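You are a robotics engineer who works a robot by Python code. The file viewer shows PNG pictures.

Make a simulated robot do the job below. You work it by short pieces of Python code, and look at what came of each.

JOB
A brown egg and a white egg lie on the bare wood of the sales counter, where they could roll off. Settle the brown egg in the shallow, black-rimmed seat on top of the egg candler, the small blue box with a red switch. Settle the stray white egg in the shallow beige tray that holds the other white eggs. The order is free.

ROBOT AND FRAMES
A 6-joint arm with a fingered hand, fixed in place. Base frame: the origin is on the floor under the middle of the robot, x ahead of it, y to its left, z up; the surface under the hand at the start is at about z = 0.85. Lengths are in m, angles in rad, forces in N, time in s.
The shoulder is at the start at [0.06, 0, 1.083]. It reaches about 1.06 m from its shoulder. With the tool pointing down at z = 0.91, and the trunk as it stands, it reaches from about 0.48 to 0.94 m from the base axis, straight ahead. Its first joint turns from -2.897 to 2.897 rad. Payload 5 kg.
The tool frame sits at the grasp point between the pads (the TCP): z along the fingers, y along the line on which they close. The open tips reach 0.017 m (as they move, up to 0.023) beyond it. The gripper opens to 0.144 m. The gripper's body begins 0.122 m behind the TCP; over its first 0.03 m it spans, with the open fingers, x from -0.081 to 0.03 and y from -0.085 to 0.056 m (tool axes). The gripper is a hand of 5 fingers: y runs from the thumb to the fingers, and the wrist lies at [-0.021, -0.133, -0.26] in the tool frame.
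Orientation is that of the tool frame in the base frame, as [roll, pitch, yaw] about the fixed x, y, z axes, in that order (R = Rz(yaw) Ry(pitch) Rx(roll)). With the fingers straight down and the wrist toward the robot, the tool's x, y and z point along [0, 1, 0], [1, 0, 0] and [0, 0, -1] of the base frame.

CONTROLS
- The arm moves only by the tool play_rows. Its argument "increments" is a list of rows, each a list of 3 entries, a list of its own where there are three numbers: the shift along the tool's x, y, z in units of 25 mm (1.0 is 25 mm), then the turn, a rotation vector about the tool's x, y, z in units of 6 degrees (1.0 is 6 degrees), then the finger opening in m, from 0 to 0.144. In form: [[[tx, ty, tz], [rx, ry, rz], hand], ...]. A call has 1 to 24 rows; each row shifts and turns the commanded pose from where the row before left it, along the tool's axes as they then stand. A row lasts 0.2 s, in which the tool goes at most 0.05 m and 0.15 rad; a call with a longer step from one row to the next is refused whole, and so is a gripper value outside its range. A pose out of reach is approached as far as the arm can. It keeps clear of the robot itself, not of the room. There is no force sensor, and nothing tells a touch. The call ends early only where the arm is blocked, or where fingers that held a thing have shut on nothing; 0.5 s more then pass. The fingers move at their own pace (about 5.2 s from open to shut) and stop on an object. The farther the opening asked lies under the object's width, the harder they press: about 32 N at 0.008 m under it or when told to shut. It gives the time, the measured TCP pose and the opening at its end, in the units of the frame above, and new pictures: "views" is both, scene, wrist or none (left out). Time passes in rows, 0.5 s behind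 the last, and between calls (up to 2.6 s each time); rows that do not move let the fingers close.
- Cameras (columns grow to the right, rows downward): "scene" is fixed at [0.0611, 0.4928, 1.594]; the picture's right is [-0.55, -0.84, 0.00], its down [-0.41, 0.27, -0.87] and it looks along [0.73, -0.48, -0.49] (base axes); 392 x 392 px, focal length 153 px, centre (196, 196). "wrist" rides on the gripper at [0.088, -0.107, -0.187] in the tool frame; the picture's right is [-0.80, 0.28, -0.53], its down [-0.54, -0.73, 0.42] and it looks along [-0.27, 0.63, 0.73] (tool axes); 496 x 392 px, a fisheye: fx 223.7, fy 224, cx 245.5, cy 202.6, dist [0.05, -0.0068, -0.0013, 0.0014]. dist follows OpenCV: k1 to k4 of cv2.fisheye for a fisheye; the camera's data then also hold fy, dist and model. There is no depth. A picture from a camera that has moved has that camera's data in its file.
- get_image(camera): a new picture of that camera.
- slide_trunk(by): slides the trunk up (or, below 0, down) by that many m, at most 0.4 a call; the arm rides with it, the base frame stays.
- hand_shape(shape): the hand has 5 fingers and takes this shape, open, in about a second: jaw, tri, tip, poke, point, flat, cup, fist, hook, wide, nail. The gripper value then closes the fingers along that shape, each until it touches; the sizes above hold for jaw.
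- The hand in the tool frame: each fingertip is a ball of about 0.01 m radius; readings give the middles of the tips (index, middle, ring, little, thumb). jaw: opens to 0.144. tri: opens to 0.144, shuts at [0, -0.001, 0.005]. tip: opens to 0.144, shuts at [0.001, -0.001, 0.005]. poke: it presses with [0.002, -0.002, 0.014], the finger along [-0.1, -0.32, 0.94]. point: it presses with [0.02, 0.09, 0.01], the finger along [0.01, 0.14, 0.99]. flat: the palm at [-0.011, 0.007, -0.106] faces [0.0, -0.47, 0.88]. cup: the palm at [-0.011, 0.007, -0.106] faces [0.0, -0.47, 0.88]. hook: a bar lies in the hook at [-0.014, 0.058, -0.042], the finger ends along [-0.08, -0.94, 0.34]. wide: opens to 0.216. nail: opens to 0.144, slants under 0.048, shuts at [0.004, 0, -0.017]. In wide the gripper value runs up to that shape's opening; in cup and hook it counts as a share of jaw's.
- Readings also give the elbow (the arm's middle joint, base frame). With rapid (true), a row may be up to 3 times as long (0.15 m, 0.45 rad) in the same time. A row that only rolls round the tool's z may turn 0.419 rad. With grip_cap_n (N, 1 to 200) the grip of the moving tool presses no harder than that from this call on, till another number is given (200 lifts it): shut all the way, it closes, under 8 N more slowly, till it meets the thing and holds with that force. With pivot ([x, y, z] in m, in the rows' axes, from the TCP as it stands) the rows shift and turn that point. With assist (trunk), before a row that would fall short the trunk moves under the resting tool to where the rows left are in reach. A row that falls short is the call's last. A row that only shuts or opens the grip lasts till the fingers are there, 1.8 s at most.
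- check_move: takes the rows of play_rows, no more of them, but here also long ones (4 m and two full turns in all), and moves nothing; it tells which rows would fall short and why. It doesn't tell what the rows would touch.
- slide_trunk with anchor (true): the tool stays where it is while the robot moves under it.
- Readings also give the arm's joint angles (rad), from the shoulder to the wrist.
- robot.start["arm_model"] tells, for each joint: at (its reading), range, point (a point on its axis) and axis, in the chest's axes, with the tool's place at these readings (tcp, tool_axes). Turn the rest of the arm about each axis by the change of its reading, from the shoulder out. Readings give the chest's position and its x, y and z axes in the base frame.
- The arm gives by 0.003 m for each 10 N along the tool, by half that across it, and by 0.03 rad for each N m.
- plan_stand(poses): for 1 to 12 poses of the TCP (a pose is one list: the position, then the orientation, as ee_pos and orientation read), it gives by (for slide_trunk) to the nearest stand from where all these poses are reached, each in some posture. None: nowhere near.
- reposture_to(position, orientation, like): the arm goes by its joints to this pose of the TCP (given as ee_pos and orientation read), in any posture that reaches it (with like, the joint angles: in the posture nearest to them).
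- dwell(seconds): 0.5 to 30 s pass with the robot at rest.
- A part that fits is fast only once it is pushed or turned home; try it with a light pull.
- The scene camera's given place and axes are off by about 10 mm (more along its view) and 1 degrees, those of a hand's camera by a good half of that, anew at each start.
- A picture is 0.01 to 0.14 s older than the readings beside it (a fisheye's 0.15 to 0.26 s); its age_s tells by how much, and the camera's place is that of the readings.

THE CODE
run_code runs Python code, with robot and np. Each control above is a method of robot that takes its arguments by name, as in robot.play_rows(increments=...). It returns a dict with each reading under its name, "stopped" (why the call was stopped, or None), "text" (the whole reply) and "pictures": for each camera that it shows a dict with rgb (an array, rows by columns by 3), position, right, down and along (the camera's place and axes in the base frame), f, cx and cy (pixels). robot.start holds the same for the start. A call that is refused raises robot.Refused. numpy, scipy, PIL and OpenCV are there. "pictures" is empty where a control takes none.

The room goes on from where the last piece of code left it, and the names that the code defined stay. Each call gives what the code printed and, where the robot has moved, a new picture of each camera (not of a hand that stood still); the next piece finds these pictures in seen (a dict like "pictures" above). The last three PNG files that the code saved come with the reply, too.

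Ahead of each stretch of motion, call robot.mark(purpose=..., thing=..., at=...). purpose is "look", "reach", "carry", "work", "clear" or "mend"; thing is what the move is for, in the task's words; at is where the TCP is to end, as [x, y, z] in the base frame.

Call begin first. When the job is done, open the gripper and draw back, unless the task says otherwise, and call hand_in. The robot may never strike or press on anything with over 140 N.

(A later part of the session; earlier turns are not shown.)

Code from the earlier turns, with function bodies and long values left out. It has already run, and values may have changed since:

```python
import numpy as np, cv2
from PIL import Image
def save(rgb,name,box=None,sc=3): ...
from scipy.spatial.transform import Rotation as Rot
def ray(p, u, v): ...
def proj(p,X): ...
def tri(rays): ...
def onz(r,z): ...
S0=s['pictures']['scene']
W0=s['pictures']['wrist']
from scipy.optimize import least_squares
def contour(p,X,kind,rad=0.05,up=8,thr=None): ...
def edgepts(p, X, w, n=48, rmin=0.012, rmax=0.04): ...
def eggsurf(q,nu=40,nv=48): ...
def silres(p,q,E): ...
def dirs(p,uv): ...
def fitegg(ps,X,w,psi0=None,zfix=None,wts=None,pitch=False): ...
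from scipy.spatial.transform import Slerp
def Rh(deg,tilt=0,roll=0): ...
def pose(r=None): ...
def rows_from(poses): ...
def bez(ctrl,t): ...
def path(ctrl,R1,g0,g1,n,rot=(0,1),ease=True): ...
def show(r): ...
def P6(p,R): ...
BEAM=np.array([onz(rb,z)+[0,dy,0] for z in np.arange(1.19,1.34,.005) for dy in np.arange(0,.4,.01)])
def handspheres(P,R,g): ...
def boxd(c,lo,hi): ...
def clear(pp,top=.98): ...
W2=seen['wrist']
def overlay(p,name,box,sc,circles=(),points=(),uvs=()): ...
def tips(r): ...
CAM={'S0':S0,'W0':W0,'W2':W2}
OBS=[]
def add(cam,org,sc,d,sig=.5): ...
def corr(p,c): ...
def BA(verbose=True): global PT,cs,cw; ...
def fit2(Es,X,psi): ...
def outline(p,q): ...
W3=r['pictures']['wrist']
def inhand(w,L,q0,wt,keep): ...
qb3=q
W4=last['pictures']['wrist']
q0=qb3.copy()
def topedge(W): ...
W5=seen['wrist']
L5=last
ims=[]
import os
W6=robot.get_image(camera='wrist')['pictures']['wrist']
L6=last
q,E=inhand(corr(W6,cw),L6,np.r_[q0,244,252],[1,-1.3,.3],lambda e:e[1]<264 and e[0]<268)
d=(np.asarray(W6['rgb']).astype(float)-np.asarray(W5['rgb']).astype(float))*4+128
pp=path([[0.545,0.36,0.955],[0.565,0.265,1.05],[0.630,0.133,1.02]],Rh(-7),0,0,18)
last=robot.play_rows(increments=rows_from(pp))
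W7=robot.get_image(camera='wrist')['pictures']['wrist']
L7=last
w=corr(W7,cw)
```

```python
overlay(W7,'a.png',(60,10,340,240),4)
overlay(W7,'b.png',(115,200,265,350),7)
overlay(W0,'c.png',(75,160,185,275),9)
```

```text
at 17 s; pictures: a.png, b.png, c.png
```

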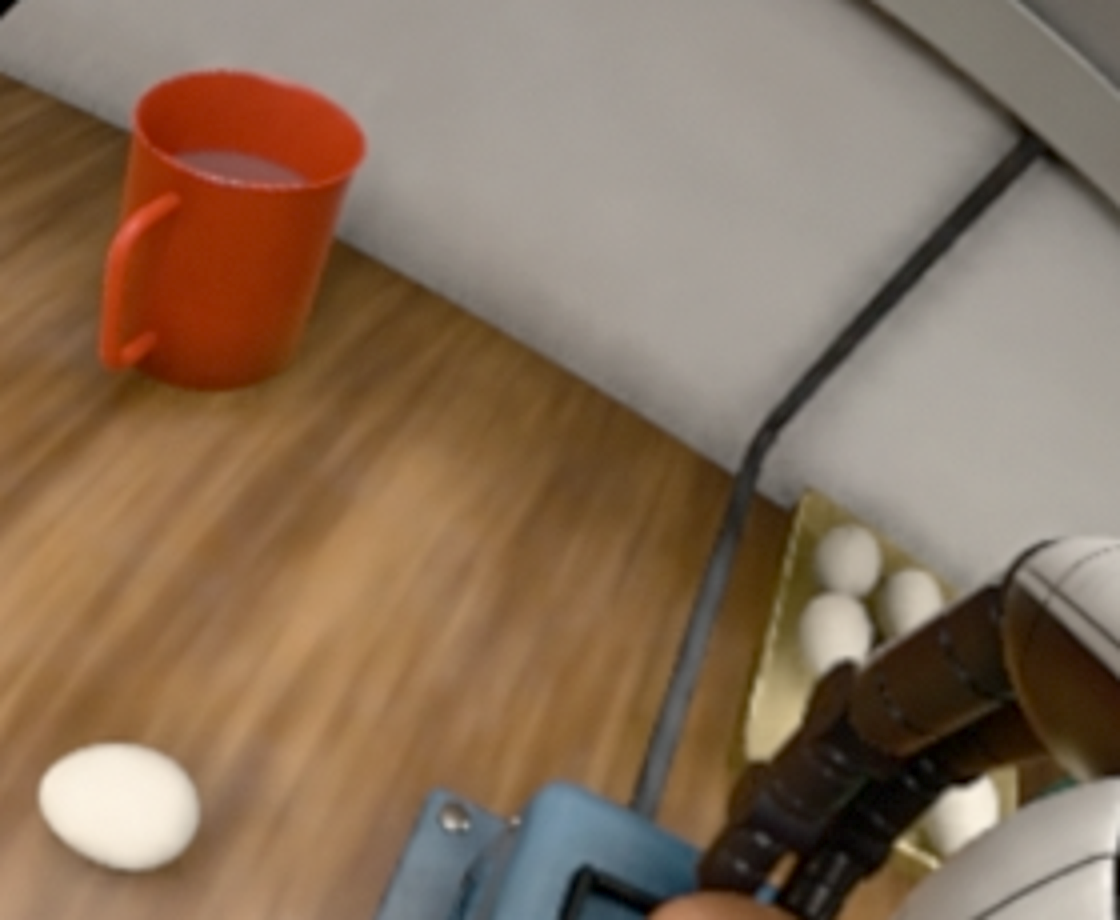

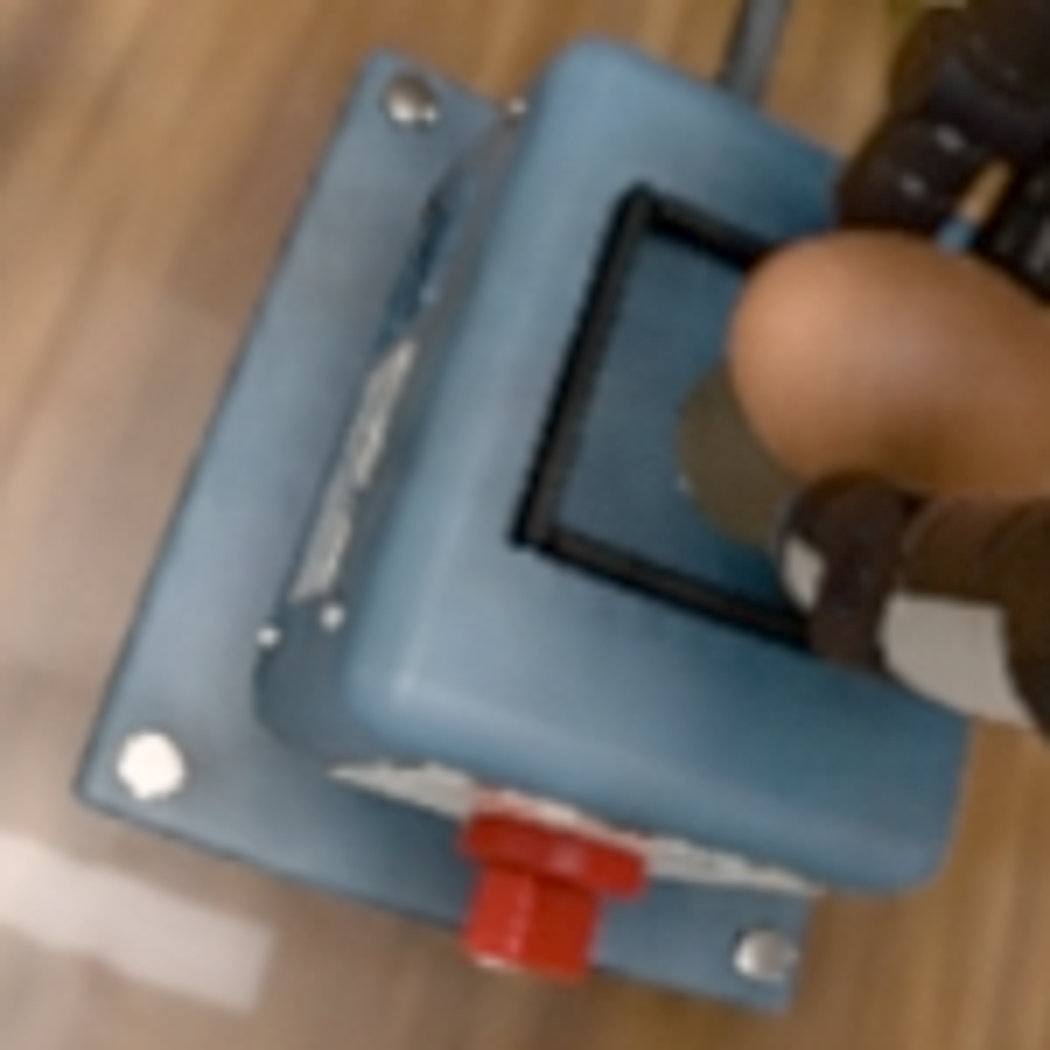

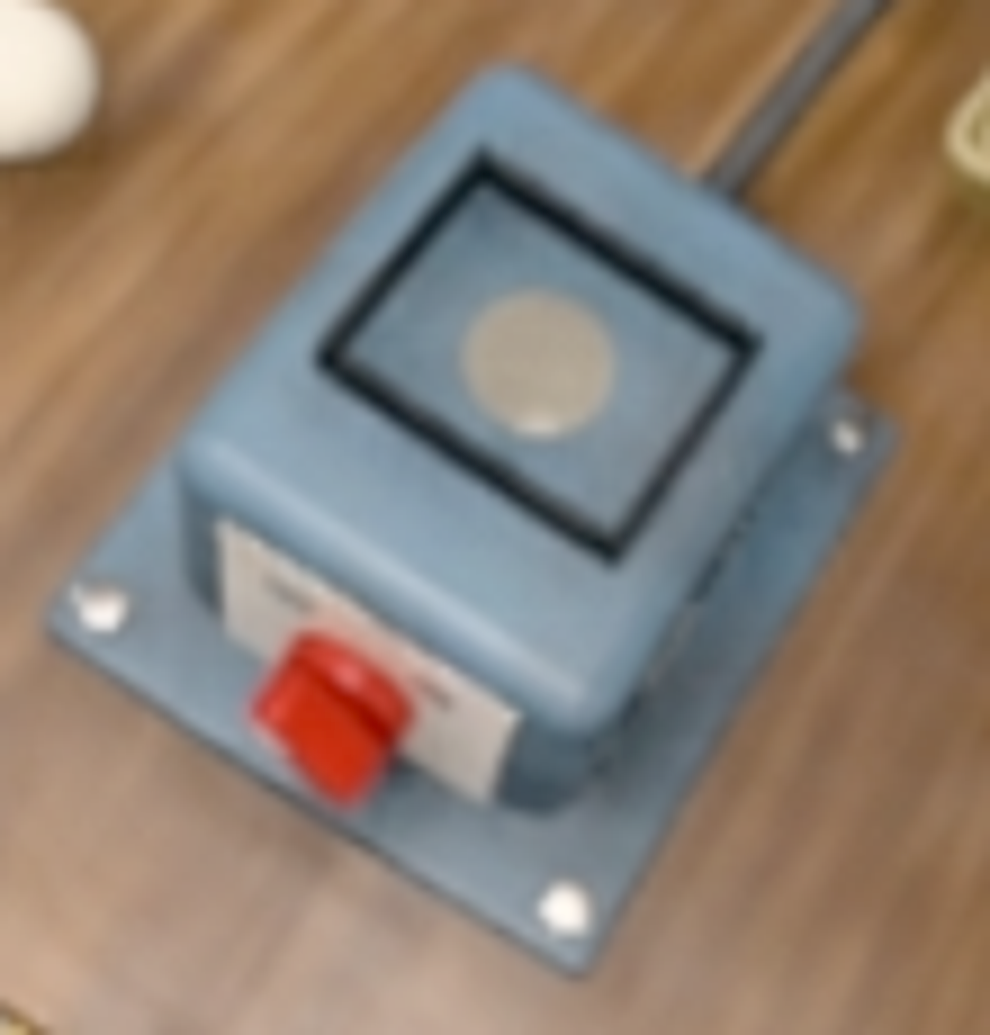

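```python
CAM['W7']=W7
OBS[:]=[o for o in OBS if not o[1].startswith('rim')]
add('S0',(110,170),7,{'rimBL':(538,438),'rimBR':(614,402),'rimFR':(656,442),'rimFL':(575,481)})
add('W0',(75,160),9,{'rimBL':(485,170),'rimBR':(750,348),'rimFR':(612,548),'rimFL':(333,361),'labL':(218,518,.7),'labR':(521,713,.7),'plFL':(47,622,.8),'plFR':(580,972,.8)},.35)
add('W7',(115,200),7,{'rimBL':(642,207),'rimFL':(534,532),'screwFL':(151,765),'screwFR':(766,954),'labL':(428,762,1),'labR':(828,890,1),'plFL':(80,795,.8),'plFR':(786,1008,.8)})
add('W7',(60,10),4,{'mug':(250,130,.8),'cabtop':(1035,142),'hup':(176,200,.8),'hlo':(149,340,.8),'white':(120,807),'e5':(847,562),'e3':(836,635,.8),'e7':(912,605,1)})
BA()
print('rim centre',np.mean([PT[k] for k in ('rimBL','rimBR','rimFL','rimFR')],0))
w7=corr(W7,cw);w0=corr(W0,cw)
d7=[np.array([115+a/7,200+b/7]) for a,b in [(722,364),(690,397),(678,440),(686,485),(715,522),(765,546)]]
d0=edgepts(w0,PT['seat'],[1,0,-1],rmin=.008,rmax=.024,n=24)
rr=least_squares(lambda c:[(np.linalg.norm(onz(ray(p,*e),c[2])-c[:3])-c[3])*1000 for p,D in((w7,d7),(w0,d0)) for e in D],list(PT['seat'])+[.016]);print('disc',rr.x,rr.cost)
qw=fit2([(w7,[0,.3,1]),(w0,[0,.3,1]),(corr(S0,cs),[0,.3,1])],PT['white'],106)
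q0[2]=1.01
q,E=inhand(w7,L7,np.r_[q0[:3],1.57,q0[4:],244,252],[1,-1.3,.3],lambda e:e[1]<264 and e[0]<268)
```

```text
cost 11.017340522241296 86 cs [ 0.0047 -0.0003  0.0054 -0.0054 -0.0086 -0.    ] cw [-0.0009 -0.003  -0.0004 -0.0065 -0.0019 -0.0043]
brown [0.5679 0.459  0.8739] [0.0014 0.0021 0.003 ]
cab2top [ 1.038  -0.3508  1.1471] [0.0095 0.0113 0.0057]
cabtop [1.0354 0.13   1.1467] [0.0032 0.0024 0.0036]
e1 [ 0.8529 -0.012   0.8823] [0.0033 0.0027 0.004 ]
e2 [ 0.8526 -0.0676  0.8823] [0.0035 0.0028 0.004 ]
e3 [0.9225 0.0441 0.8822] [0.0034 0.0026 0.004 ]
e4 [ 0.9247 -0.0109  0.8823] [0.0037 0.0028 0.004 ]
e5 [0.9929 0.0446 0.8822] [0.0034 0.0028 0.0039]
e6 [ 0.9227 -0.0674  0.8823] [0.0038 0.003  0.004 ]
e7 [ 0.9933 -0.0107  0.8823] [0.0037 0.0029 0.004 ]
e8 [ 0.9935 -0.069   0.8823] [0.004  0.0031 0.004 ]
hlo [0.8537 0.4502 0.8832] [0.0027 0.0023 0.0037]
hup [0.8561 0.4487 0.9641] [0.0025 0.0023 0.0034]
labL [0.5604 0.1705 0.9518] [0.0021 0.0022 0.0045]
labR [0.561  0.0914 0.9469] [0.0024 0.0025 0.0045]
mug [0.9089 0.4499 0.9802] [0.0026 0.0023 0.0035]
plFL [0.5378 0.2139 0.8594] [0.0022 0.0023 0.0064]
plFR [0.5375 0.0488 0.8616] [0.0025 0.0028 0.0051]
rimBL [0.6609 0.1682 0.9674] [0.0019 0.0019 0.0031]
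rimBR [0.6612 0.0921 0.9673] [0.0022 0.002  0.0031]
rimFL [0.5996 0.1685 0.9672] [0.0018 0.0019 0.0031]
rimFR [0.5998 0.0924 0.9673] [0.0021 0.002  0.0031]
screwFL [0.5483 0.203  0.8653] [0.002  0.0022 0.0036]
screwFR [0.5488 0.0595 0.8655] [0.0023 0.0024 0.0035]
seat [0.6295 0.1311 0.9635] [0.0031 0.0022 0.0056]
white [0.6481 0.3225 0.874 ] [0.0017 0.0021 0.0029]
rim centre [0.6304 0.1303 0.9673]
disc [0.6297 0.1309 0.9645 0.0178] 2.4997669372773137
[0.6469 0.322  0.8779 1.8625 0.0304 0.0219 0.1155 0.0072] 106.71421115756138 1.6378767420278284
[0.6297 0.1343 1.0123 1.5204 0.0278 0.0209 0.0954 0.0049] 87.11181635722593 tool [ 0.0006 -0.0004  0.0088] [-0.5261 -0.443  -0.6899  0.0616 -0.1083 -0.155   0.049 ]
at 17 s; pictures: none, as the robot has not moved
```

```python
robot.mark(purpose='carry',thing='brown egg',at=[0.6306,0.1303,0.992])
P,R=pose();T=np.array([0.6306,0.1303,0.992]);R1=Rh(-6)
sl=Slerp([0,1],Rot.from_matrix([R,R1]))
pp=[(P+(T-P)*e,sl(e).as_matrix(),0) for e in (.15,.42,.67,.83,.93,1)]
last=robot.play_rows(increments=rows_from(pp)); show(last)
W8=robot.get_image(camera='wrist')['pictures']['wrist'];L8=last;print(topedge(W8))
w=corr(W8,cw)
q0[2]=.984
q,E=inhand(w,L8,np.r_[q0[:3],1.57,q0[4:],244,252],[1,-1.3,.3],lambda e:e[1]<264 and e[0]<268)
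overlay(w,'a.png',(170,190,310,330),7,points=[PT[k] for k in ('rimBL','rimBR','rimFL','rimFR','seat','screwFL','screwFR')])
```

```text
{'stopped': None, 't': 18.4, 'ee_pos': [0.6301, 0.1292, 0.9918], 'orientation': [-3.141, 0.003, 1.471], 'finger_gap': 0.034, 'fingertips': [[0.0136, 0.0259, 0.0055], [-0.012, 0.0281, 0.005], [-0.0352, -0.0061, -0.0929], [-0.0518, -0.0082, -0.1005], [0.0004, -0.0291, 0.0042]], 'joint angles': [-0.272, 0.115, 0.0, 1.997, -0.648, 0.546, 0.621]}
[232.75 232.8  233.6  238.75 240.65]
[0.6293 0.13   0.9848 1.5513 0.0278 0.0209 0.0971 0.007 ] 88.88233515895443 tool [ 0.0008 -0.0008  0.007 ] [-0.3085 -0.2009 -1.3201  0.059  -0.1554 -0.095   0.0703]
at 18 s; pictures: scene, wrist, a.png
```

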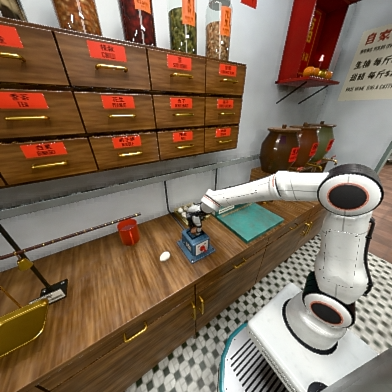

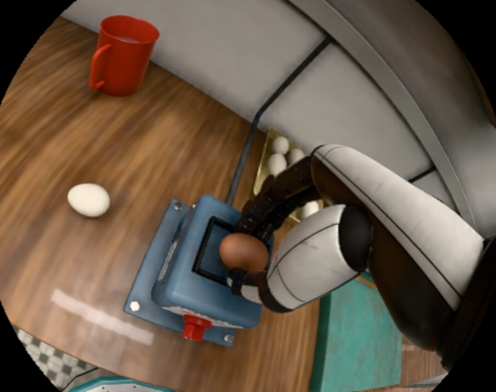

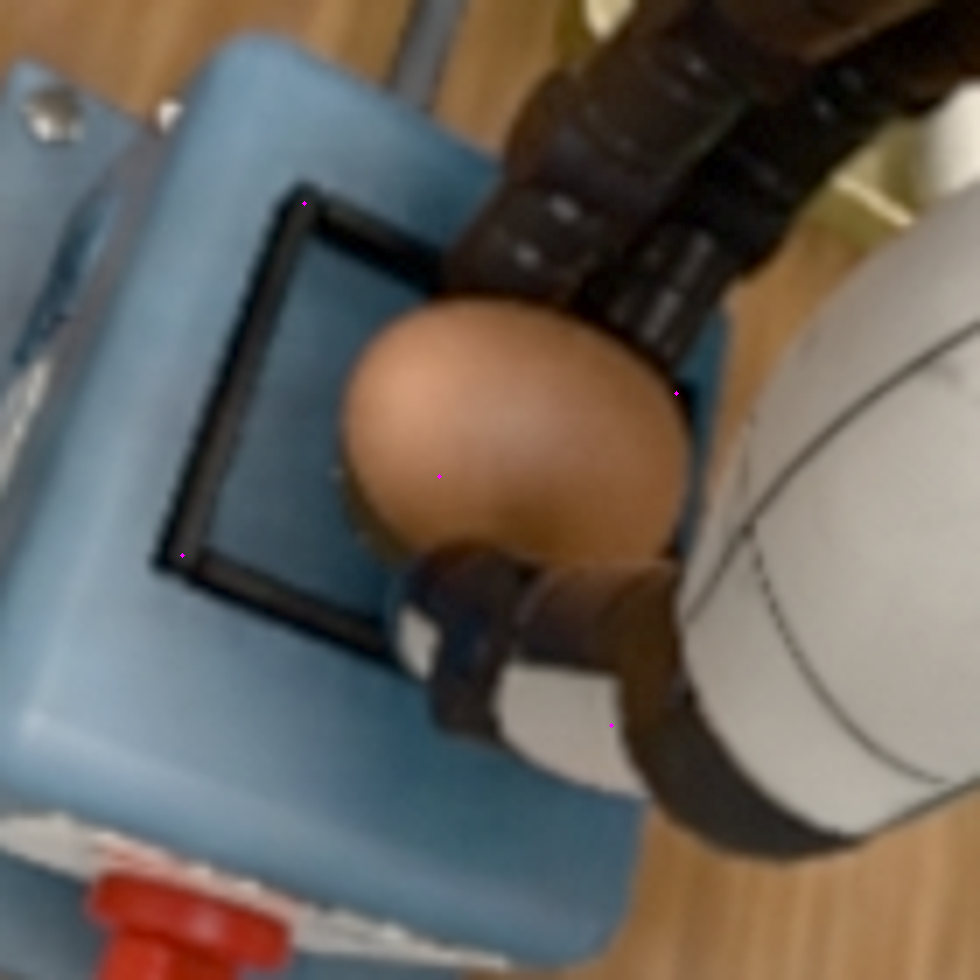

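```python
P,R=pose();T=P+[0.0004,0.0005,-0.003]
robot.mark(purpose='carry',thing='brown egg',at=list(T))
last=robot.play_rows(increments=rows_from([((P+T)/2,R,0),(T,R,0)]),views='wrist'); show(last);print(topedge(last['pictures']['wrist']))
Wa=last['pictures']['wrist']
robot.mark(purpose='clear',thing='brown egg',at=list(T))
Z=[0,0,0]
last=robot.play_rows(increments=[[Z,Z,0.04],[Z,Z,0.056]]); show(last)
W9=robot.get_image(camera='wrist')['pictures']['wrist'];L9=last;print(topedge(W9))
w=corr(W9,cw)
overlay(w,'a.png',(170,190,310,330),7,uvs=outline(corr(W8,cw),q))
```

```text
{'stopped': None, 't': 19.0, 'ee_pos': [0.6304, 0.1295, 0.9902], 'orientation': [-3.141, 0.003, 1.471], 'finger_gap': 0.034, 'fingertips': [[0.0136, 0.0259, 0.0055], [-0.012, 0.0281, 0.005], [-0.0352, -0.0061, -0.0929], [-0.0518, -0.0082, -0.1005], [0.0004, -0.0291, 0.0042]], 'joint angles': [-0.274, 0.119, 0.0, 1.997, -0.653, 0.543, 0.63]}
[232.7  232.8  233.7  238.8  240.55]
{'stopped': None, 't': 20.7, 'ee_pos': [0.6304, 0.1296, 0.9903], 'orientation': [-3.141, 0.003, 1.471], 'finger_gap': 0.0556, 'fingertips': [[0.0129, 0.0381, 0.0059], [-0.0117, 0.038, 0.006], [-0.0355, -0.0102, -0.0803], [-0.0511, -0.0123, -0.0893], [-0.0002, -0.0394, 0.0038]], 'joint angles': [-0.274, 0.119, 0.0, 1.997, -0.653, 0.543, 0.63]}
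[236.05 236.3  237.2  244.75 245.15]
at 21 s; pictures: scene, wrist, a.png
```

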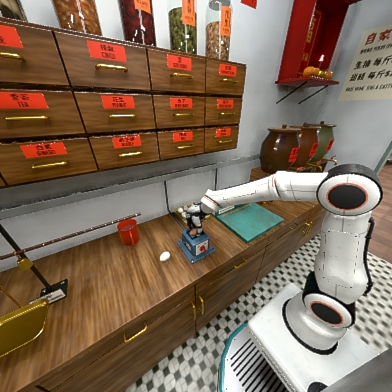

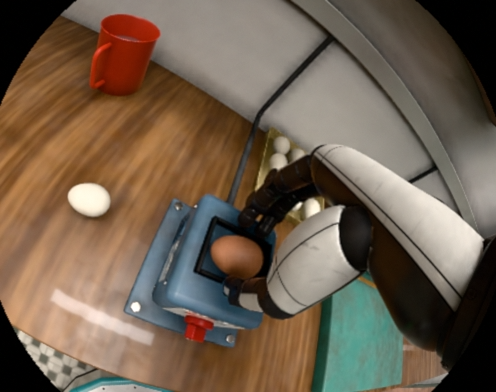

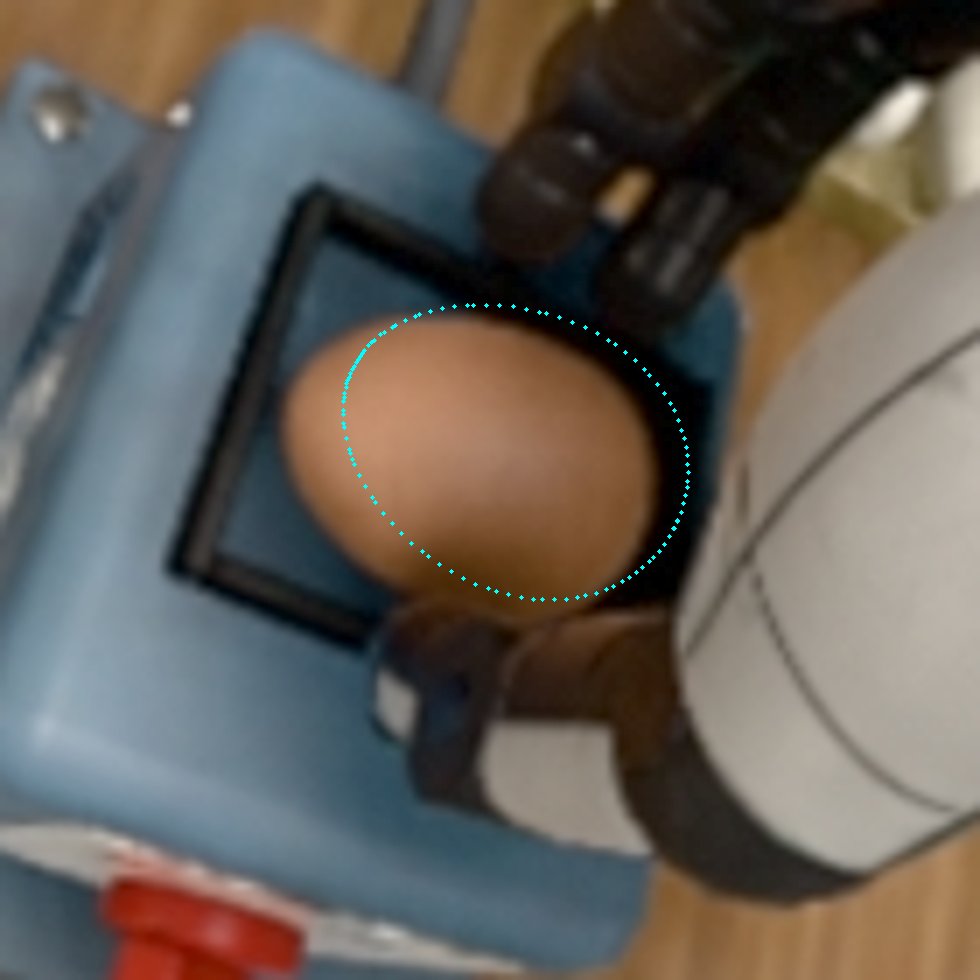

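```python
W9b=seen['wrist'];print(topedge(W9b))
s0=corr(S0,cs)
overlay(W0,'a.png',(175,128,262,220),11)
overlay(S0,'b.png',(168,198,215,230),22)
ims=[]
for W in (W7,W9b):
    overlay(W,'t.png',(238,122,330,235),7);ims.append(np.array(Image.open('t.png')))
os.remove('t.png');Image.fromarray(np.hstack(ims)).save('c.png')
```

```text
[236.05 236.25 237.2  244.7  245.2 ]
at 21 s; pictures: a.png, b.png, c.png
```

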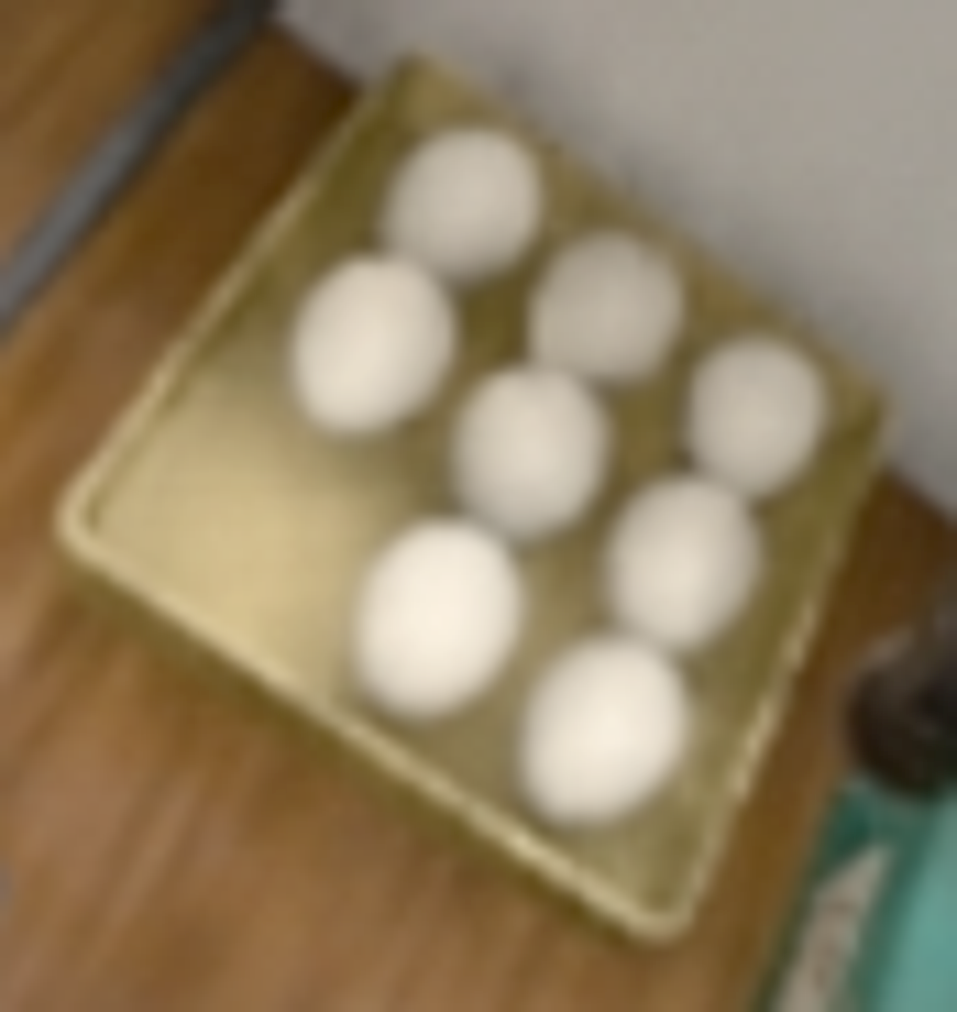

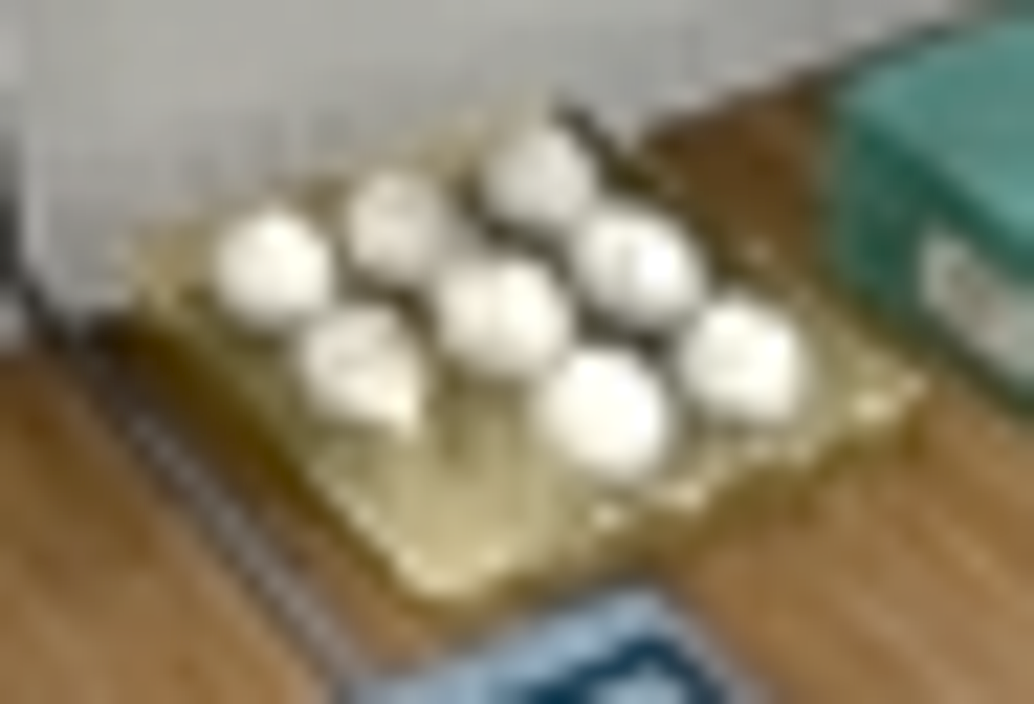

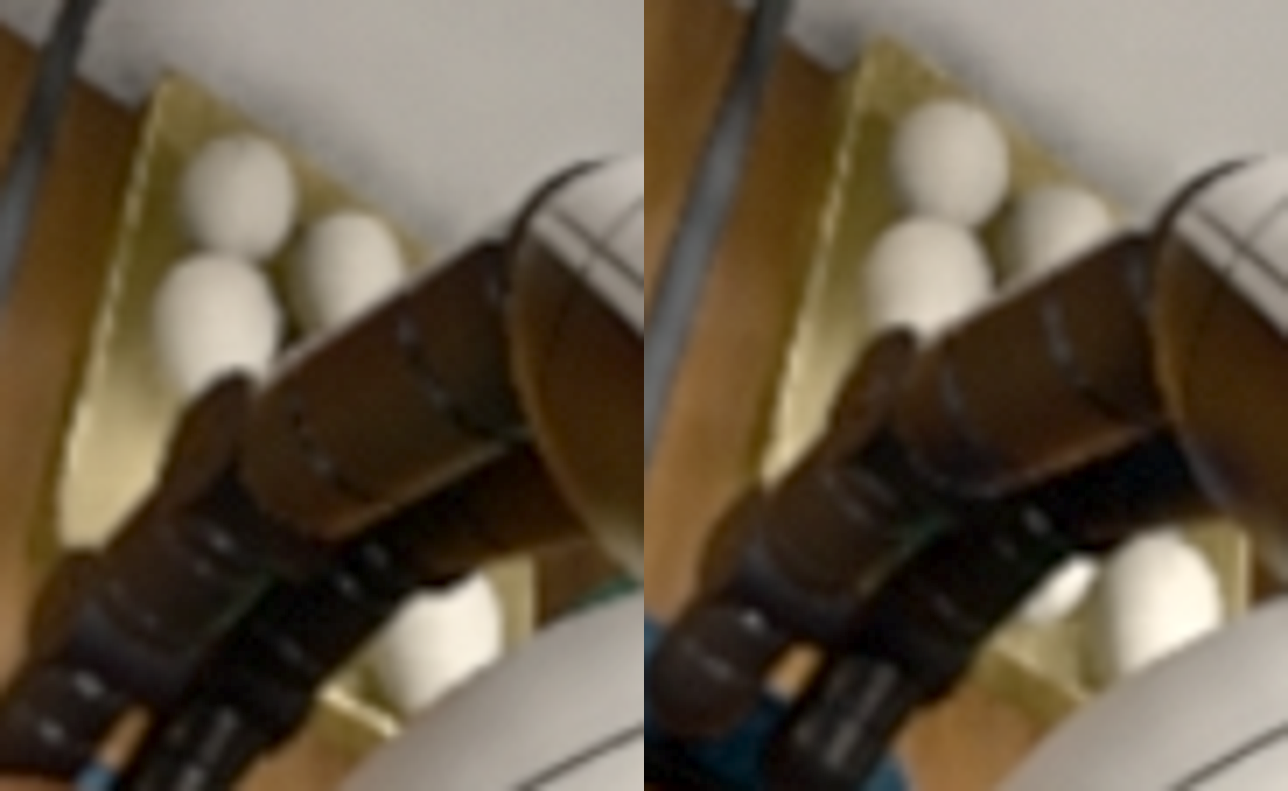

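```python
A=lambda x,y:ray(w0,175+x/11,128+y/11)
B=lambda x,y:ray(s0,168+x/22,198+y/22)
C=lambda x,y:ray(w7,238+x/7,122+y/7)
print('FL',tri([A(62,525),B(435,595),C(58,545)]))
print('BL',tri([A(415,57),B(118,250),C(166,70)]))
print('FR',tri([A(668,935),B(925,385)]))
print('BR',tri([A(892,400),B(540,90)]))
for z in (.875,.885,.895):
    print(z,[onz(A(*u),z)[:2] for u in ((62,525),(415,57),(668,935),(892,400),(350,730),(170,365))],[onz(C(*u),z)[:2] for u in ((105,270),(75,430),(355,710))],[onz(B(*u),z)[:2] for u in ((365,520),(610,520),(875,405))])
print('front bottom edge',onz(A(230,695),.853),onz(A(450,838),.853),onz(B(700,535),.853))
# top view rectified at egg-centre height
def topview(p,z,x0,x1,y0,y1,res=.0003):
    xs=np.arange(x1,x0,-res);ys=np.arange(y1,y0,-res);XX,YY=np.meshgrid(xs,ys,indexing='ij')
    uv=proj(p,np.stack([XX.ravel(),YY.ravel(),np.full(XX.size,z)],1)).reshape(*XX.shape,2).astype(np.float32)-.5
    im=cv2.remap(np.asarray(p['rgb'],dtype=np.uint8),uv[...,0],uv[...,1],cv2.INTER_CUBIC)
    for x in np.arange(np.ceil(x0*50)/50,x1,.02):
        i=int((x1-x)/res);cv2.putText(im,'%.2f'%x,(0,i),0,.4,(255,0,0));im[min(i,len(im)-1),::6]=(0,0,255)
    for y in np.arange(np.ceil(y0*50)/50,y1,.02):
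        i=int((y1-y)/res);cv2.putText(im,'%.2f'%y,(i,12),0,.4,(255,0,0));im[::6,min(i,im.shape[1]-1)]=(0,0,255)
    return im
Image.fromarray(topview(w0,.882,.77,1.05,-.12,.12)).save('a.png')
TE={}
for k in ('e1','e3','e4'):
    TE[k]=fit2([(w0,[0,0,1]),(s0,[0,0,1])],PT[k],180)
for h in (0,-20,-40,-60,-75,20,45,70):
    print(h,robot.plan_stand(poses=[P6([.85,.045,.885],Rh(h))])['text'])
```

```text
FL (array([0.8048, 0.0842, 0.8824]), [np.float64(0.00296085088026397), np.float64(0.0013691946649329666), np.float64(0.001604060808306082)])
BL (array([1.042 , 0.0836, 0.8785]), [np.float64(0.000468128681869753), np.float64(0.0004786321921057582), np.float64(0.0005334318762808336)])
FR (array([ 0.7953, -0.1042,  0.8956]), [np.float64(0.0019694824734930827), np.float64(0.001969482473493088)])
BR (array([ 1.0518, -0.1097,  0.876 ]), [np.float64(0.002679638193311739), np.float64(0.002679638193311798)])
0.875 [array([0.8138, 0.0853]), array([1.0468, 0.0838]), array([ 0.8127, -0.1103]), array([ 1.0489, -0.1101]), array([ 0.8108, -0.0071]), array([0.8799, 0.0869])] [array([0.9238, 0.0874]), array([0.8522, 0.0842]), array([ 0.8086, -0.0354])] [array([0.8565, 0.0805]), array([0.8119, 0.0118]), array([ 0.8147, -0.1001])]
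0.885 [array([0.8064, 0.0848]), array([1.035 , 0.0834]), array([ 0.8053, -0.107 ]), array([ 1.037 , -0.1068]), array([ 0.8035, -0.0058]), array([0.8712, 0.0865])] [array([0.9121, 0.0918]), array([0.8427, 0.0888]), array([ 0.8004, -0.0272])] [array([0.8454, 0.0862]), array([0.8015, 0.0184]), array([ 0.8042, -0.0919])]
0.895 [array([0.799 , 0.0844]), array([1.0231, 0.083 ]), array([ 0.7978, -0.1037]), array([ 1.025 , -0.1035]), array([ 0.7961, -0.0045]), array([0.8625, 0.086 ])] [array([0.9005, 0.0963]), array([0.8332, 0.0934]), array([ 0.7922, -0.0191])] [array([0.8343, 0.0919]), array([0.791 , 0.0251]), array([ 0.7937, -0.0837])]
front bottom edge [0.8145 0.0231 0.853 ] [ 0.8154 -0.0487  0.853 ] [ 0.8114 -0.0242  0.853 ]
[ 0.8501 -0.0119  0.8847  3.2258  0.0287  0.0206  0.1102  0.0182] 184.82565883329207 3.0971462478027187
[0.9196 0.0435 0.8848 3.1571 0.027  0.0213 0.1151 0.0312] 180.89091609212537 3.535568712378539
[ 0.9205 -0.0116  0.8857  3.59    0.0237  0.0215  0.103   0.0009] 205.6899374281245 2.039037720434572
0 by: 0.0
-20 by: 0.0
-40 by: 0.0
-60 by: 0.0
-75 by: None
20 by: 0.0
45 by: 0.0
70 by: None
at 21 s; pictures: scene, wrist, a.png
```

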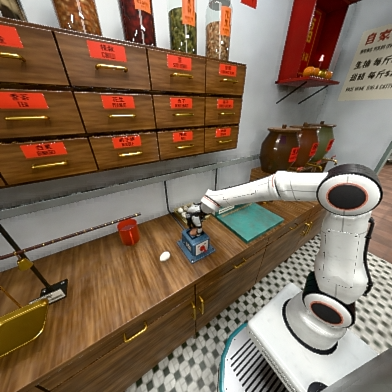

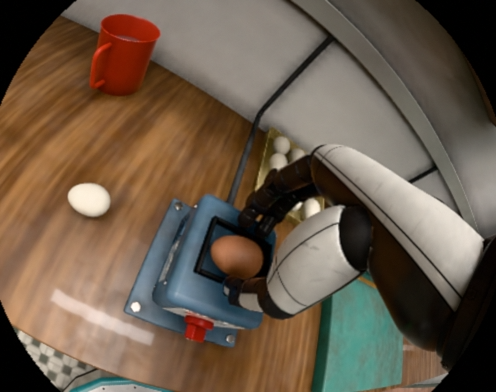

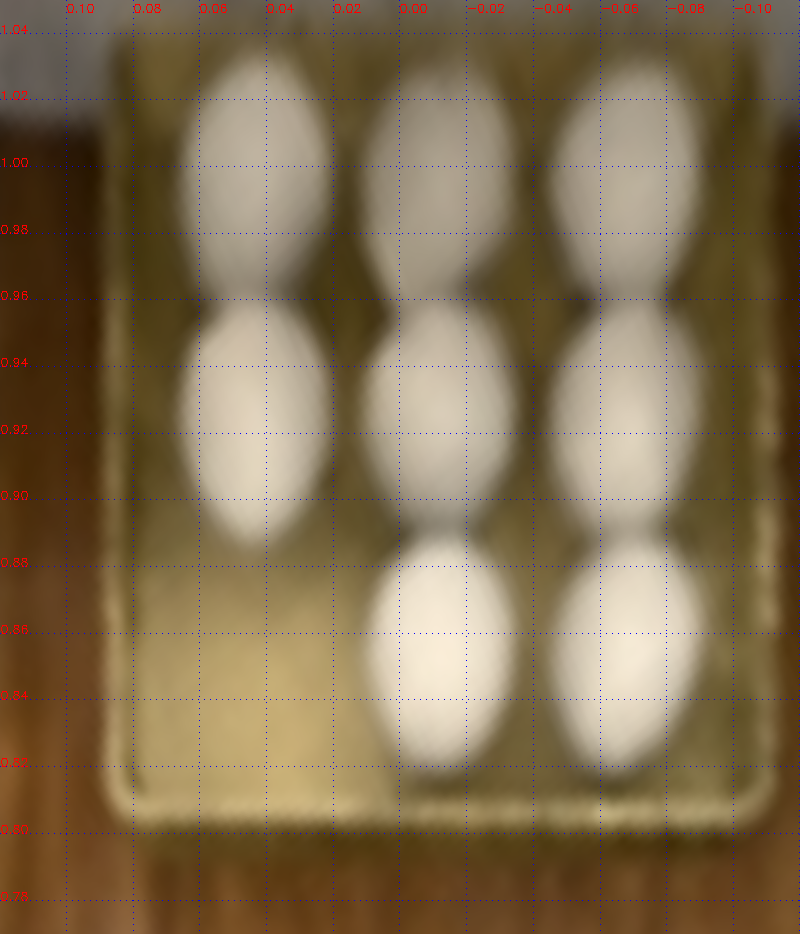

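```python
print('cable bend',tri([ray(corr(W2,cw),180+703/5,20+470/5),ray(w7,60+760/4,10+440/4),ray(s0,100+620/9,160+462/9)]))
o,d=ray(w7,60+645/4,10+805/4);print('cable near candler',o+d*(0.13-o[1])/d[1])
def mkobs(xf=.814,yl=.081,zr=.879,eggs=None):
    O=[eggsurf(e,24,32) for e in eggs]
    Wl=[[xf-t,y,z] for y in np.arange(-.03,yl+.006,.002) for z in np.arange(.86,zr+1e-6,(zr-.86)/8) for t in (0,.003,.006)]+[[x,yl+t,z] for x in np.arange(xf-.006,.93,.002) for z in np.arange(.86,zr+1e-6,(zr-.86)/8) for t in (0,.003,.006)]
    from scipy.spatial import cKDTree
    return cKDTree(np.vstack(O)),cKDTree(np.array(Wl))
eggs=[[*PT[k][:2],.882,np.pi,.030,.022,.11,0] for k in ('e1','e3','e4')]
KE,KW=mkobs(eggs=eggs)
def evalplace(c,h,tilt,off=np.array([0.001,0,.008]),op=.005):
    R=Rh(h,tilt);P=np.array([c[0],c[1],.882])-R@off
    Eg=(eggsurf([0,0,0,0,.0305,.0219,.11],16,16)+off)@R.T+P
    T=np.array([[.013,.027+op,.0057],[-.012,.029+op,.0055],[0,-.031-op,.004],[.013,.027,.0057],[-.012,.029,.0055],[0,-.031,.004],[0,-.038-op,-.008],[.013,.038+op,-.01],[-.012,.040+op,-.01]])@R.T+P
    T=np.vstack([T+[0,0,dz] for dz in (0,.005,.01)])
    return [KE.query(Eg)[0].min(),KW.query(Eg)[0].min(),KE.query(T)[0].min()-.01,KW.query(T)[0].min()-.0105],P
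print(Rh(0,15))
for tilt in (0,8,15,22):
    for h in (0,-15,-30,-45):
        b=max(((min(evalplace((x,y),h,tilt)[0]),x,y) for x in np.arange(.838,.857,.002) for y in np.arange(.04,.055,.002)))
        print(tilt,h,np.round(b,4),np.round(evalplace(b[1:],h,tilt)[0],4))
```

```text
cable bend (array([1.0196, 0.1346, 0.8981]), [np.float64(0.0024485559311996107), np.float64(0.004329981038609072), np.float64(0.006366290219623708)])
cable near candler [0.7468 0.13   0.889 ]
[[ 0.      0.9659 -0.2588]
 [ 1.      0.      0.    ]
 [ 0.     -0.2588 -0.9659]]
0 0 [-0.0024  0.854   0.044 ] [ 0.0035  0.0072 -0.002  -0.0024]
0 -15 [-0.0029  0.852   0.054 ] [ 0.0142  0.0008 -0.0019 -0.0029]
0 -30 [-0.0016  0.852   0.042 ] [ 0.004   0.0112 -0.0016 -0.001 ]
0 -45 [-0.0011  0.854   0.05  ] [ 0.0135  0.006  -0.0011 -0.0011]
8 0 [0.0009 0.84   0.046 ] [0.0074 0.0047 0.0013 0.0009]
8 -15 [0.0008 0.838  0.05  ] [0.013  0.0014 0.0016 0.0008]
8 -30 [0.0008 0.84   0.052 ] [0.0162 0.0016 0.001  0.0008]
8 -45 [-0.0013  0.852   0.054 ] [ 0.0178  0.0016 -0.0013  0.0018]
15 0 [0.0014 0.838  0.042 ] [0.0043 0.0023 0.0014 0.0045]
15 -15 [-0.0001  0.838   0.054 ] [ 0.0169  0.0005 -0.0001  0.0044]
15 -30 [-0.0001  0.838   0.052 ] [ 0.0167  0.001  -0.0001  0.0045]
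15 -45 [-0.0034  0.856   0.05  ] [ 0.0133  0.0056 -0.0034  0.0075]
22 0 [0.0001 0.838  0.042 ] [0.0042 0.0035 0.0001 0.0079]
22 -15 [-0.0014  0.838   0.054 ] [ 0.0168  0.0008 -0.0014  0.0078]
22 -30 [-0.0013  0.838   0.052 ] [ 0.0165  0.0004 -0.0013  0.0078]
22 -45 [-0.0041  0.856   0.05  ] [ 0.0131  0.006  -0.0041  0.0116]
at 21 s; pictures: none, as the robot has not moved
```

```python
w9=corr(W9b,cw);P9,R9=pose(L9)
def ontoolx(w,P,R,uv,x):
    o,d=ray(w,*uv);o=R.T@(o-P);d=R.T@d;return o+d*(x-o[0])/d[0]
im=Image.fromarray(np.asarray(W9b['rgb'],dtype=np.uint8)).crop((205,140,345,330));im=np.array(im.resize((840,1140),Image.BICUBIC));im=(255*(im/255.)**.5).astype(np.uint8)
for x,ys in ((.013,np.arange(.03,.091,.01)),(0,np.arange(-.07,-.029,.01))):
    for y in ys:
        for z in np.arange(-.05,.021,.01):
            uv=(proj(w9,P9+R9@np.array([x,y,z]))[0]-[205,140])*6
            cv2.circle(im,tuple(int(a) for a in uv),2,(0,255,0) if abs(z)>1e-6 else (255,0,0),-1)
            if abs(z-.02)<1e-6: cv2.putText(im,'%d'%round(y*1000),(int(uv[0])-28,int(uv[1])+8),0,.4,(255,255,0))
Image.fromarray(im).save('a.png')
q=fit2([(w9,[1,0,-.7])],onz(ray(w9,237,257),.982),90)
```

```text
[0.6241 0.1379 0.9834 1.6269 0.0288 0.0214 0.1267 0.0179] 93.21473430032293 5.809990644309659
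at 21 s; pictures: a.png
```

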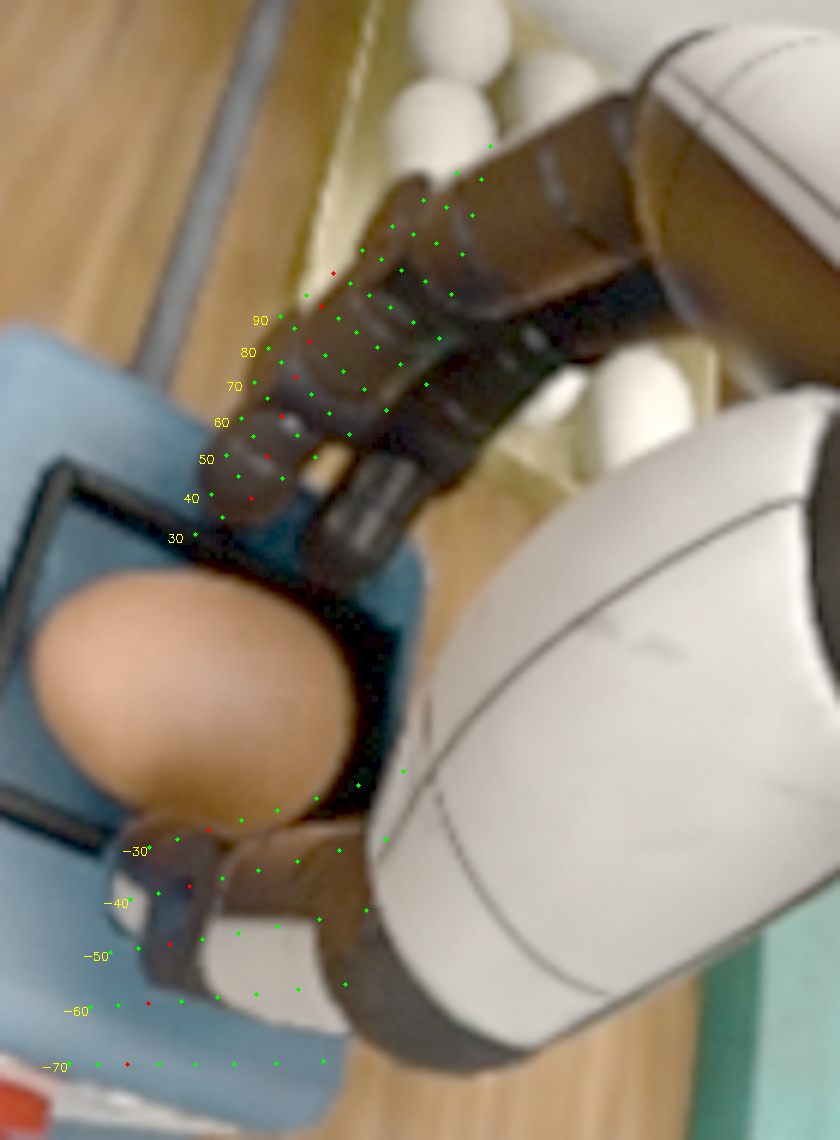

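```python
def fingerpts(op,shape='tri'):
    T=[]
    for x,y in (((.013,.027),(-.012,.029)) if shape=='tri' else ((0,.031),)):
        for dy,dz in ((0,0),(.007,-.0047),(.014,-.0093),(.022,-.014),(.027,-.027)): T.append([x,y+op+dy,.0057+dz])
    for dy,dz in ((0,0),(.005,-.005),(.009,-.010),(.009,-.02)): T.append([0,-.031-op-dy,.004+dz])
    return np.array(T)
EGG=eggsurf([0,0,0,0,.0305,.0219,.11],12,12)
def evalplace(c,h,tilt,roll=0,off=np.array([0.001,0,.009]),op=.004,shape='tri',ze=.883):
    R=Rh(h,tilt,roll);P=np.array([c[0],c[1],ze])-R@off
    Eg=(EGG+off)@R.T+P
    T=np.vstack([fingerpts(0,shape),fingerpts(op,shape)])@R.T+P
    T=np.vstack([T+[0,0,dz] for dz in (0,.006)])
    return [KE.query(Eg)[0].min(),KW.query(Eg)[0].min(),KE.query(T)[0].min()-.0095,KW.query(T)[0].min()-.0095],P
for shape in ('tri','tip'):
  for h in (-60,-45,-30,-15,0,20,35,50,65):
    out=[]
    for tilt in (-20,-12,-5,0,7,14):
        b=max(((min(evalplace((x,y),h,tilt,shape=shape)[0]),x,y) for x in np.arange(.838,.863,.003) for y in np.arange(.037,.059,.003)))
        out.append((b,tilt))
    b,tilt=max(out);print(shape,h,tilt,np.round(b,4),np.round(evalplace(b[1:],h,tilt,shape=shape)[0],4),[round(o[0][0]*1000,1).item() for o in out])
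```

```text
tri -60 0 [-0.0021  0.859   0.058 ] [ 0.011   0.0019 -0.0021 -0.0005] [-6.1, -4.3, -3.5, -2.1, -4.8, -6.6]
tri -45 -5 [-0.0002  0.856   0.049 ] [ 0.0126  0.007  -0.0002  0.0003] [-1.1, -0.9, -0.2, -0.3, -1.5, -3.4]
tri -30 0 [-0.0004  0.844   0.046 ] [ 0.0094  0.0061 -0.     -0.0004] [-1.6, -1.3, -1.4, -0.4, -1.1, -3.9]
tri -15 0 [-0.0004  0.841   0.058 ] [ 0.0201  0.0007  0.0001 -0.0004] [-5.2, -1.7, -2.0, -0.4, -3.1, -6.8]
tri 0 0 [-0.0004  0.838   0.046 ] [ 0.008   0.0045  0.0012 -0.0004] [-6.0, -2.7, -2.5, -0.4, -2.5, -5.8]
tri 20 0 [-0.0004  0.838   0.049 ] [ 0.0109  0.0032  0.0008 -0.0004] [-3.9, -2.2, -0.9, -0.4, -2.3, -5.0]
tri 35 7 [0.0011 0.838  0.04  ] [0.0034 0.0011 0.0017 0.0021] [0.6, 0.9, 1.0, 0.8, 1.1, -2.4]
tri 50 -12 [0.0041 0.853  0.049 ] [0.0121 0.0077 0.0043 0.0041] [3.7, 4.1, 2.6, 2.5, 0.4, -4.1]
tri 65 -20 [0.002 0.844 0.055] [0.0195 0.002  0.0025 0.0022] [2.0, 1.9, 0.8, 0.3, -1.2, -4.9]
tip -60 7 [0.0023 0.862  0.055 ] [0.0071 0.0038 0.0023 0.0032] [-4.2, -1.5, -0.0, 0.4, 2.3, 1.0]
tip -45 -5 [0.0049 0.856  0.043 ] [0.0068 0.0127 0.0055 0.0049] [2.2, 3.7, 4.9, 4.7, 4.0, 1.8]
tip -30 7 [0.0043 0.85   0.046 ] [0.008  0.0074 0.0043 0.005 ] [-1.6, 2.7, 3.7, 4.1, 4.3, 3.7]
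tip -15 7 [0.0018 0.838  0.04  ] [0.0041 0.0024 0.0018 0.0033] [-5.2, -0.4, 0.2, -0.1, 1.8, 1.5]
tip 0 0 [-0.0004  0.838   0.058 ] [ 0.0198  0.0005  0.0008 -0.0004] [-6.0, -2.8, -2.6, -0.4, -4.3, -7.2]
tip 20 7 [0.0032 0.841  0.049 ] [0.0105 0.0032 0.0035 0.0033] [-3.9, 0.6, 1.2, 1.0, 3.2, 2.8]
tip 35 0 [0.0067 0.856  0.046 ] [0.0077 0.0084 0.0067 0.0071] [1.4, 4.9, 5.4, 6.7, 5.1, 1.3]
tip 50 -12 [0.0048 0.856  0.052 ] [0.0091 0.0048 0.0052 0.0055] [3.7, 4.8, 4.3, 4.2, 2.1, -2.4]
tip 65 -20 [0.002 0.844 0.055] [0.0195 0.002  0.0025 0.0022] [2.0, 1.9, 0.9, 0.4, -0.5, -4.8]
at 21 s; pictures: none, as the robot has not moved
```

```python
P,R=pose()
def clear(pp,top=.968):
    for P,R,g in pp:
        H=handspheres(P,R,g)
        print(P,round(g,3),'beam %.3f'%min(np.linalg.norm(BEAM-c,axis=1).min()-r for c,r in H),'candler %.3f'%min(boxd(c,[.555,.065,.85],[.70,.195,top])-r for c,r in H),
          'white %.3f'%min(np.linalg.norm(c-eggsurf(qw),axis=1).min()-r for c,r in H),'brown %.3f'%min(np.linalg.norm(c-eggsurf(qseat),axis=1).min()-r for c,r in H))
qseat=q.copy()
pp=path([P+[-.002,0,.075],[0.63,0.20,1.05],[0.645,0.318,1.02],[0.647,0.320,0.93]],Rh(13),0.056,0.075,16,rot=(.15,.95))
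pp=[(a,b,min(.075,.062+.005*i)) for i,(a,b,g) in enumerate(pp)]
clear(pp)
print(robot.check_move(increments=rows_from(pp))['text'])
```

```text
[0.6303 0.1296 0.9934] 0.062 beam 0.167 candler 0.005 white 0.173 brown 0.001
[0.6301 0.1304 1.0022] 0.067 beam 0.164 candler 0.014 white 0.178 brown 0.006
[0.6298 0.1338 1.0153] 0.072 beam 0.158 candler 0.027 white 0.183 brown 0.014
[0.6299 0.144  1.0296] 0.075 beam 0.146 candler 0.042 white 0.185 brown 0.026
[0.6306 0.1628 1.0385] 0.075 beam 0.130 candler 0.050 white 0.177 brown 0.036
[0.6321 0.186  1.04  ] 0.075 beam 0.112 candler 0.052 white 0.162 brown 0.046
[0.6341 0.2106 1.0362] 0.075 beam 0.094 candler 0.048 white 0.145 brown 0.057
[0.6363 0.2351 1.0285] 0.075 beam 0.078 candler 0.049 white 0.127 brown 0.070
[0.6387 0.2584 1.0176] 0.075 beam 0.068 candler 0.057 white 0.109 brown 0.085
[0.641  0.2792 1.0039] 0.075 beam 0.065 candler 0.071 white 0.091 brown 0.087
[0.6432 0.2963 0.9881] 0.075 beam 0.069 candler 0.083 white 0.076 brown 0.088
[0.6449 0.3085 0.9712] 0.075 beam 0.079 candler 0.077 white 0.061 brown 0.087
[0.646  0.3157 0.9551] 0.075 beam 0.091 candler 0.068 white 0.049 brown 0.086
[0.6466 0.3189 0.9418] 0.075 beam 0.093 candler 0.062 white 0.039 brown 0.084
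[0.6469 0.3199 0.9331] 0.075 beam 0.095 candler 0.057 white 0.033 brown 0.082
[0.647 0.32  0.93 ] 0.075 beam 0.096 candler 0.055 white 0.031 brown 0.081
every row is in reach
fingertips at the last pose, as now bent (base frame): [[0.682, 0.343, 0.923], [0.687, 0.318, 0.923], [0.645, 0.284, 1.009], [0.647, 0.269, 1.018], [0.609, 0.312, 0.925]]
at 21 s; pictures: scene, wrist
```

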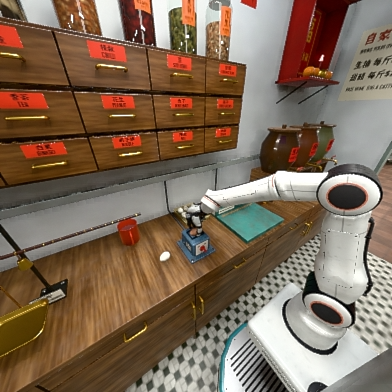

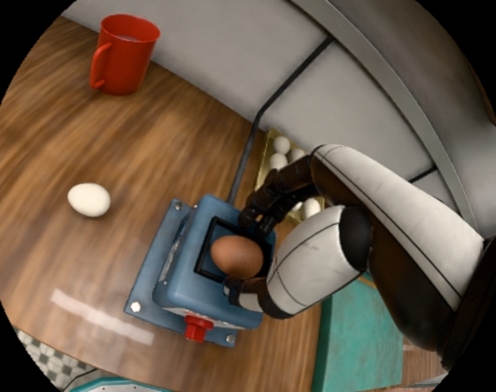

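```python
robot.mark(purpose='reach',thing='stray white egg',at=[0.647,0.321,0.878])
last=robot.play_rows(increments=rows_from(pp)); show(last)
W10=robot.get_image(camera='wrist')['pictures']['wrist'];L10=last
w10=corr(W10,cw)
overlay(w10,'a.png',(170,190,310,330),7,uvs=outline(w10,qw))
qw2=fit2([(w10,[0,.3,1]),(w7,[0,.3,1]),(w9,[0,.3,1]),(w0,[0,.3,1])],qw[:3],106)
```

```text
{'stopped': None, 't': 24.4, 'ee_pos': [0.6472, 0.3217, 0.9296], 'orientation': [-3.14, -0.002, 1.802], 'finger_gap': 0.0734, 'fingertips': [[0.0133, 0.0476, 0.0057], [-0.0121, 0.0479, 0.0063], [-0.035, -0.0103, -0.0788], [-0.0524, -0.0123, -0.0882], [0.0003, -0.0486, 0.0043]], 'joint angles': [-0.527, 0.403, 0.0, 1.777, -0.6, 0.438, 0.592]}
[0.6482 0.3229 0.8721 1.8757 0.0308 0.0221 0.1441 0.0165] 107.46888673596887 14.198725519668228
at 24 s; pictures: scene, wrist, a.png
```

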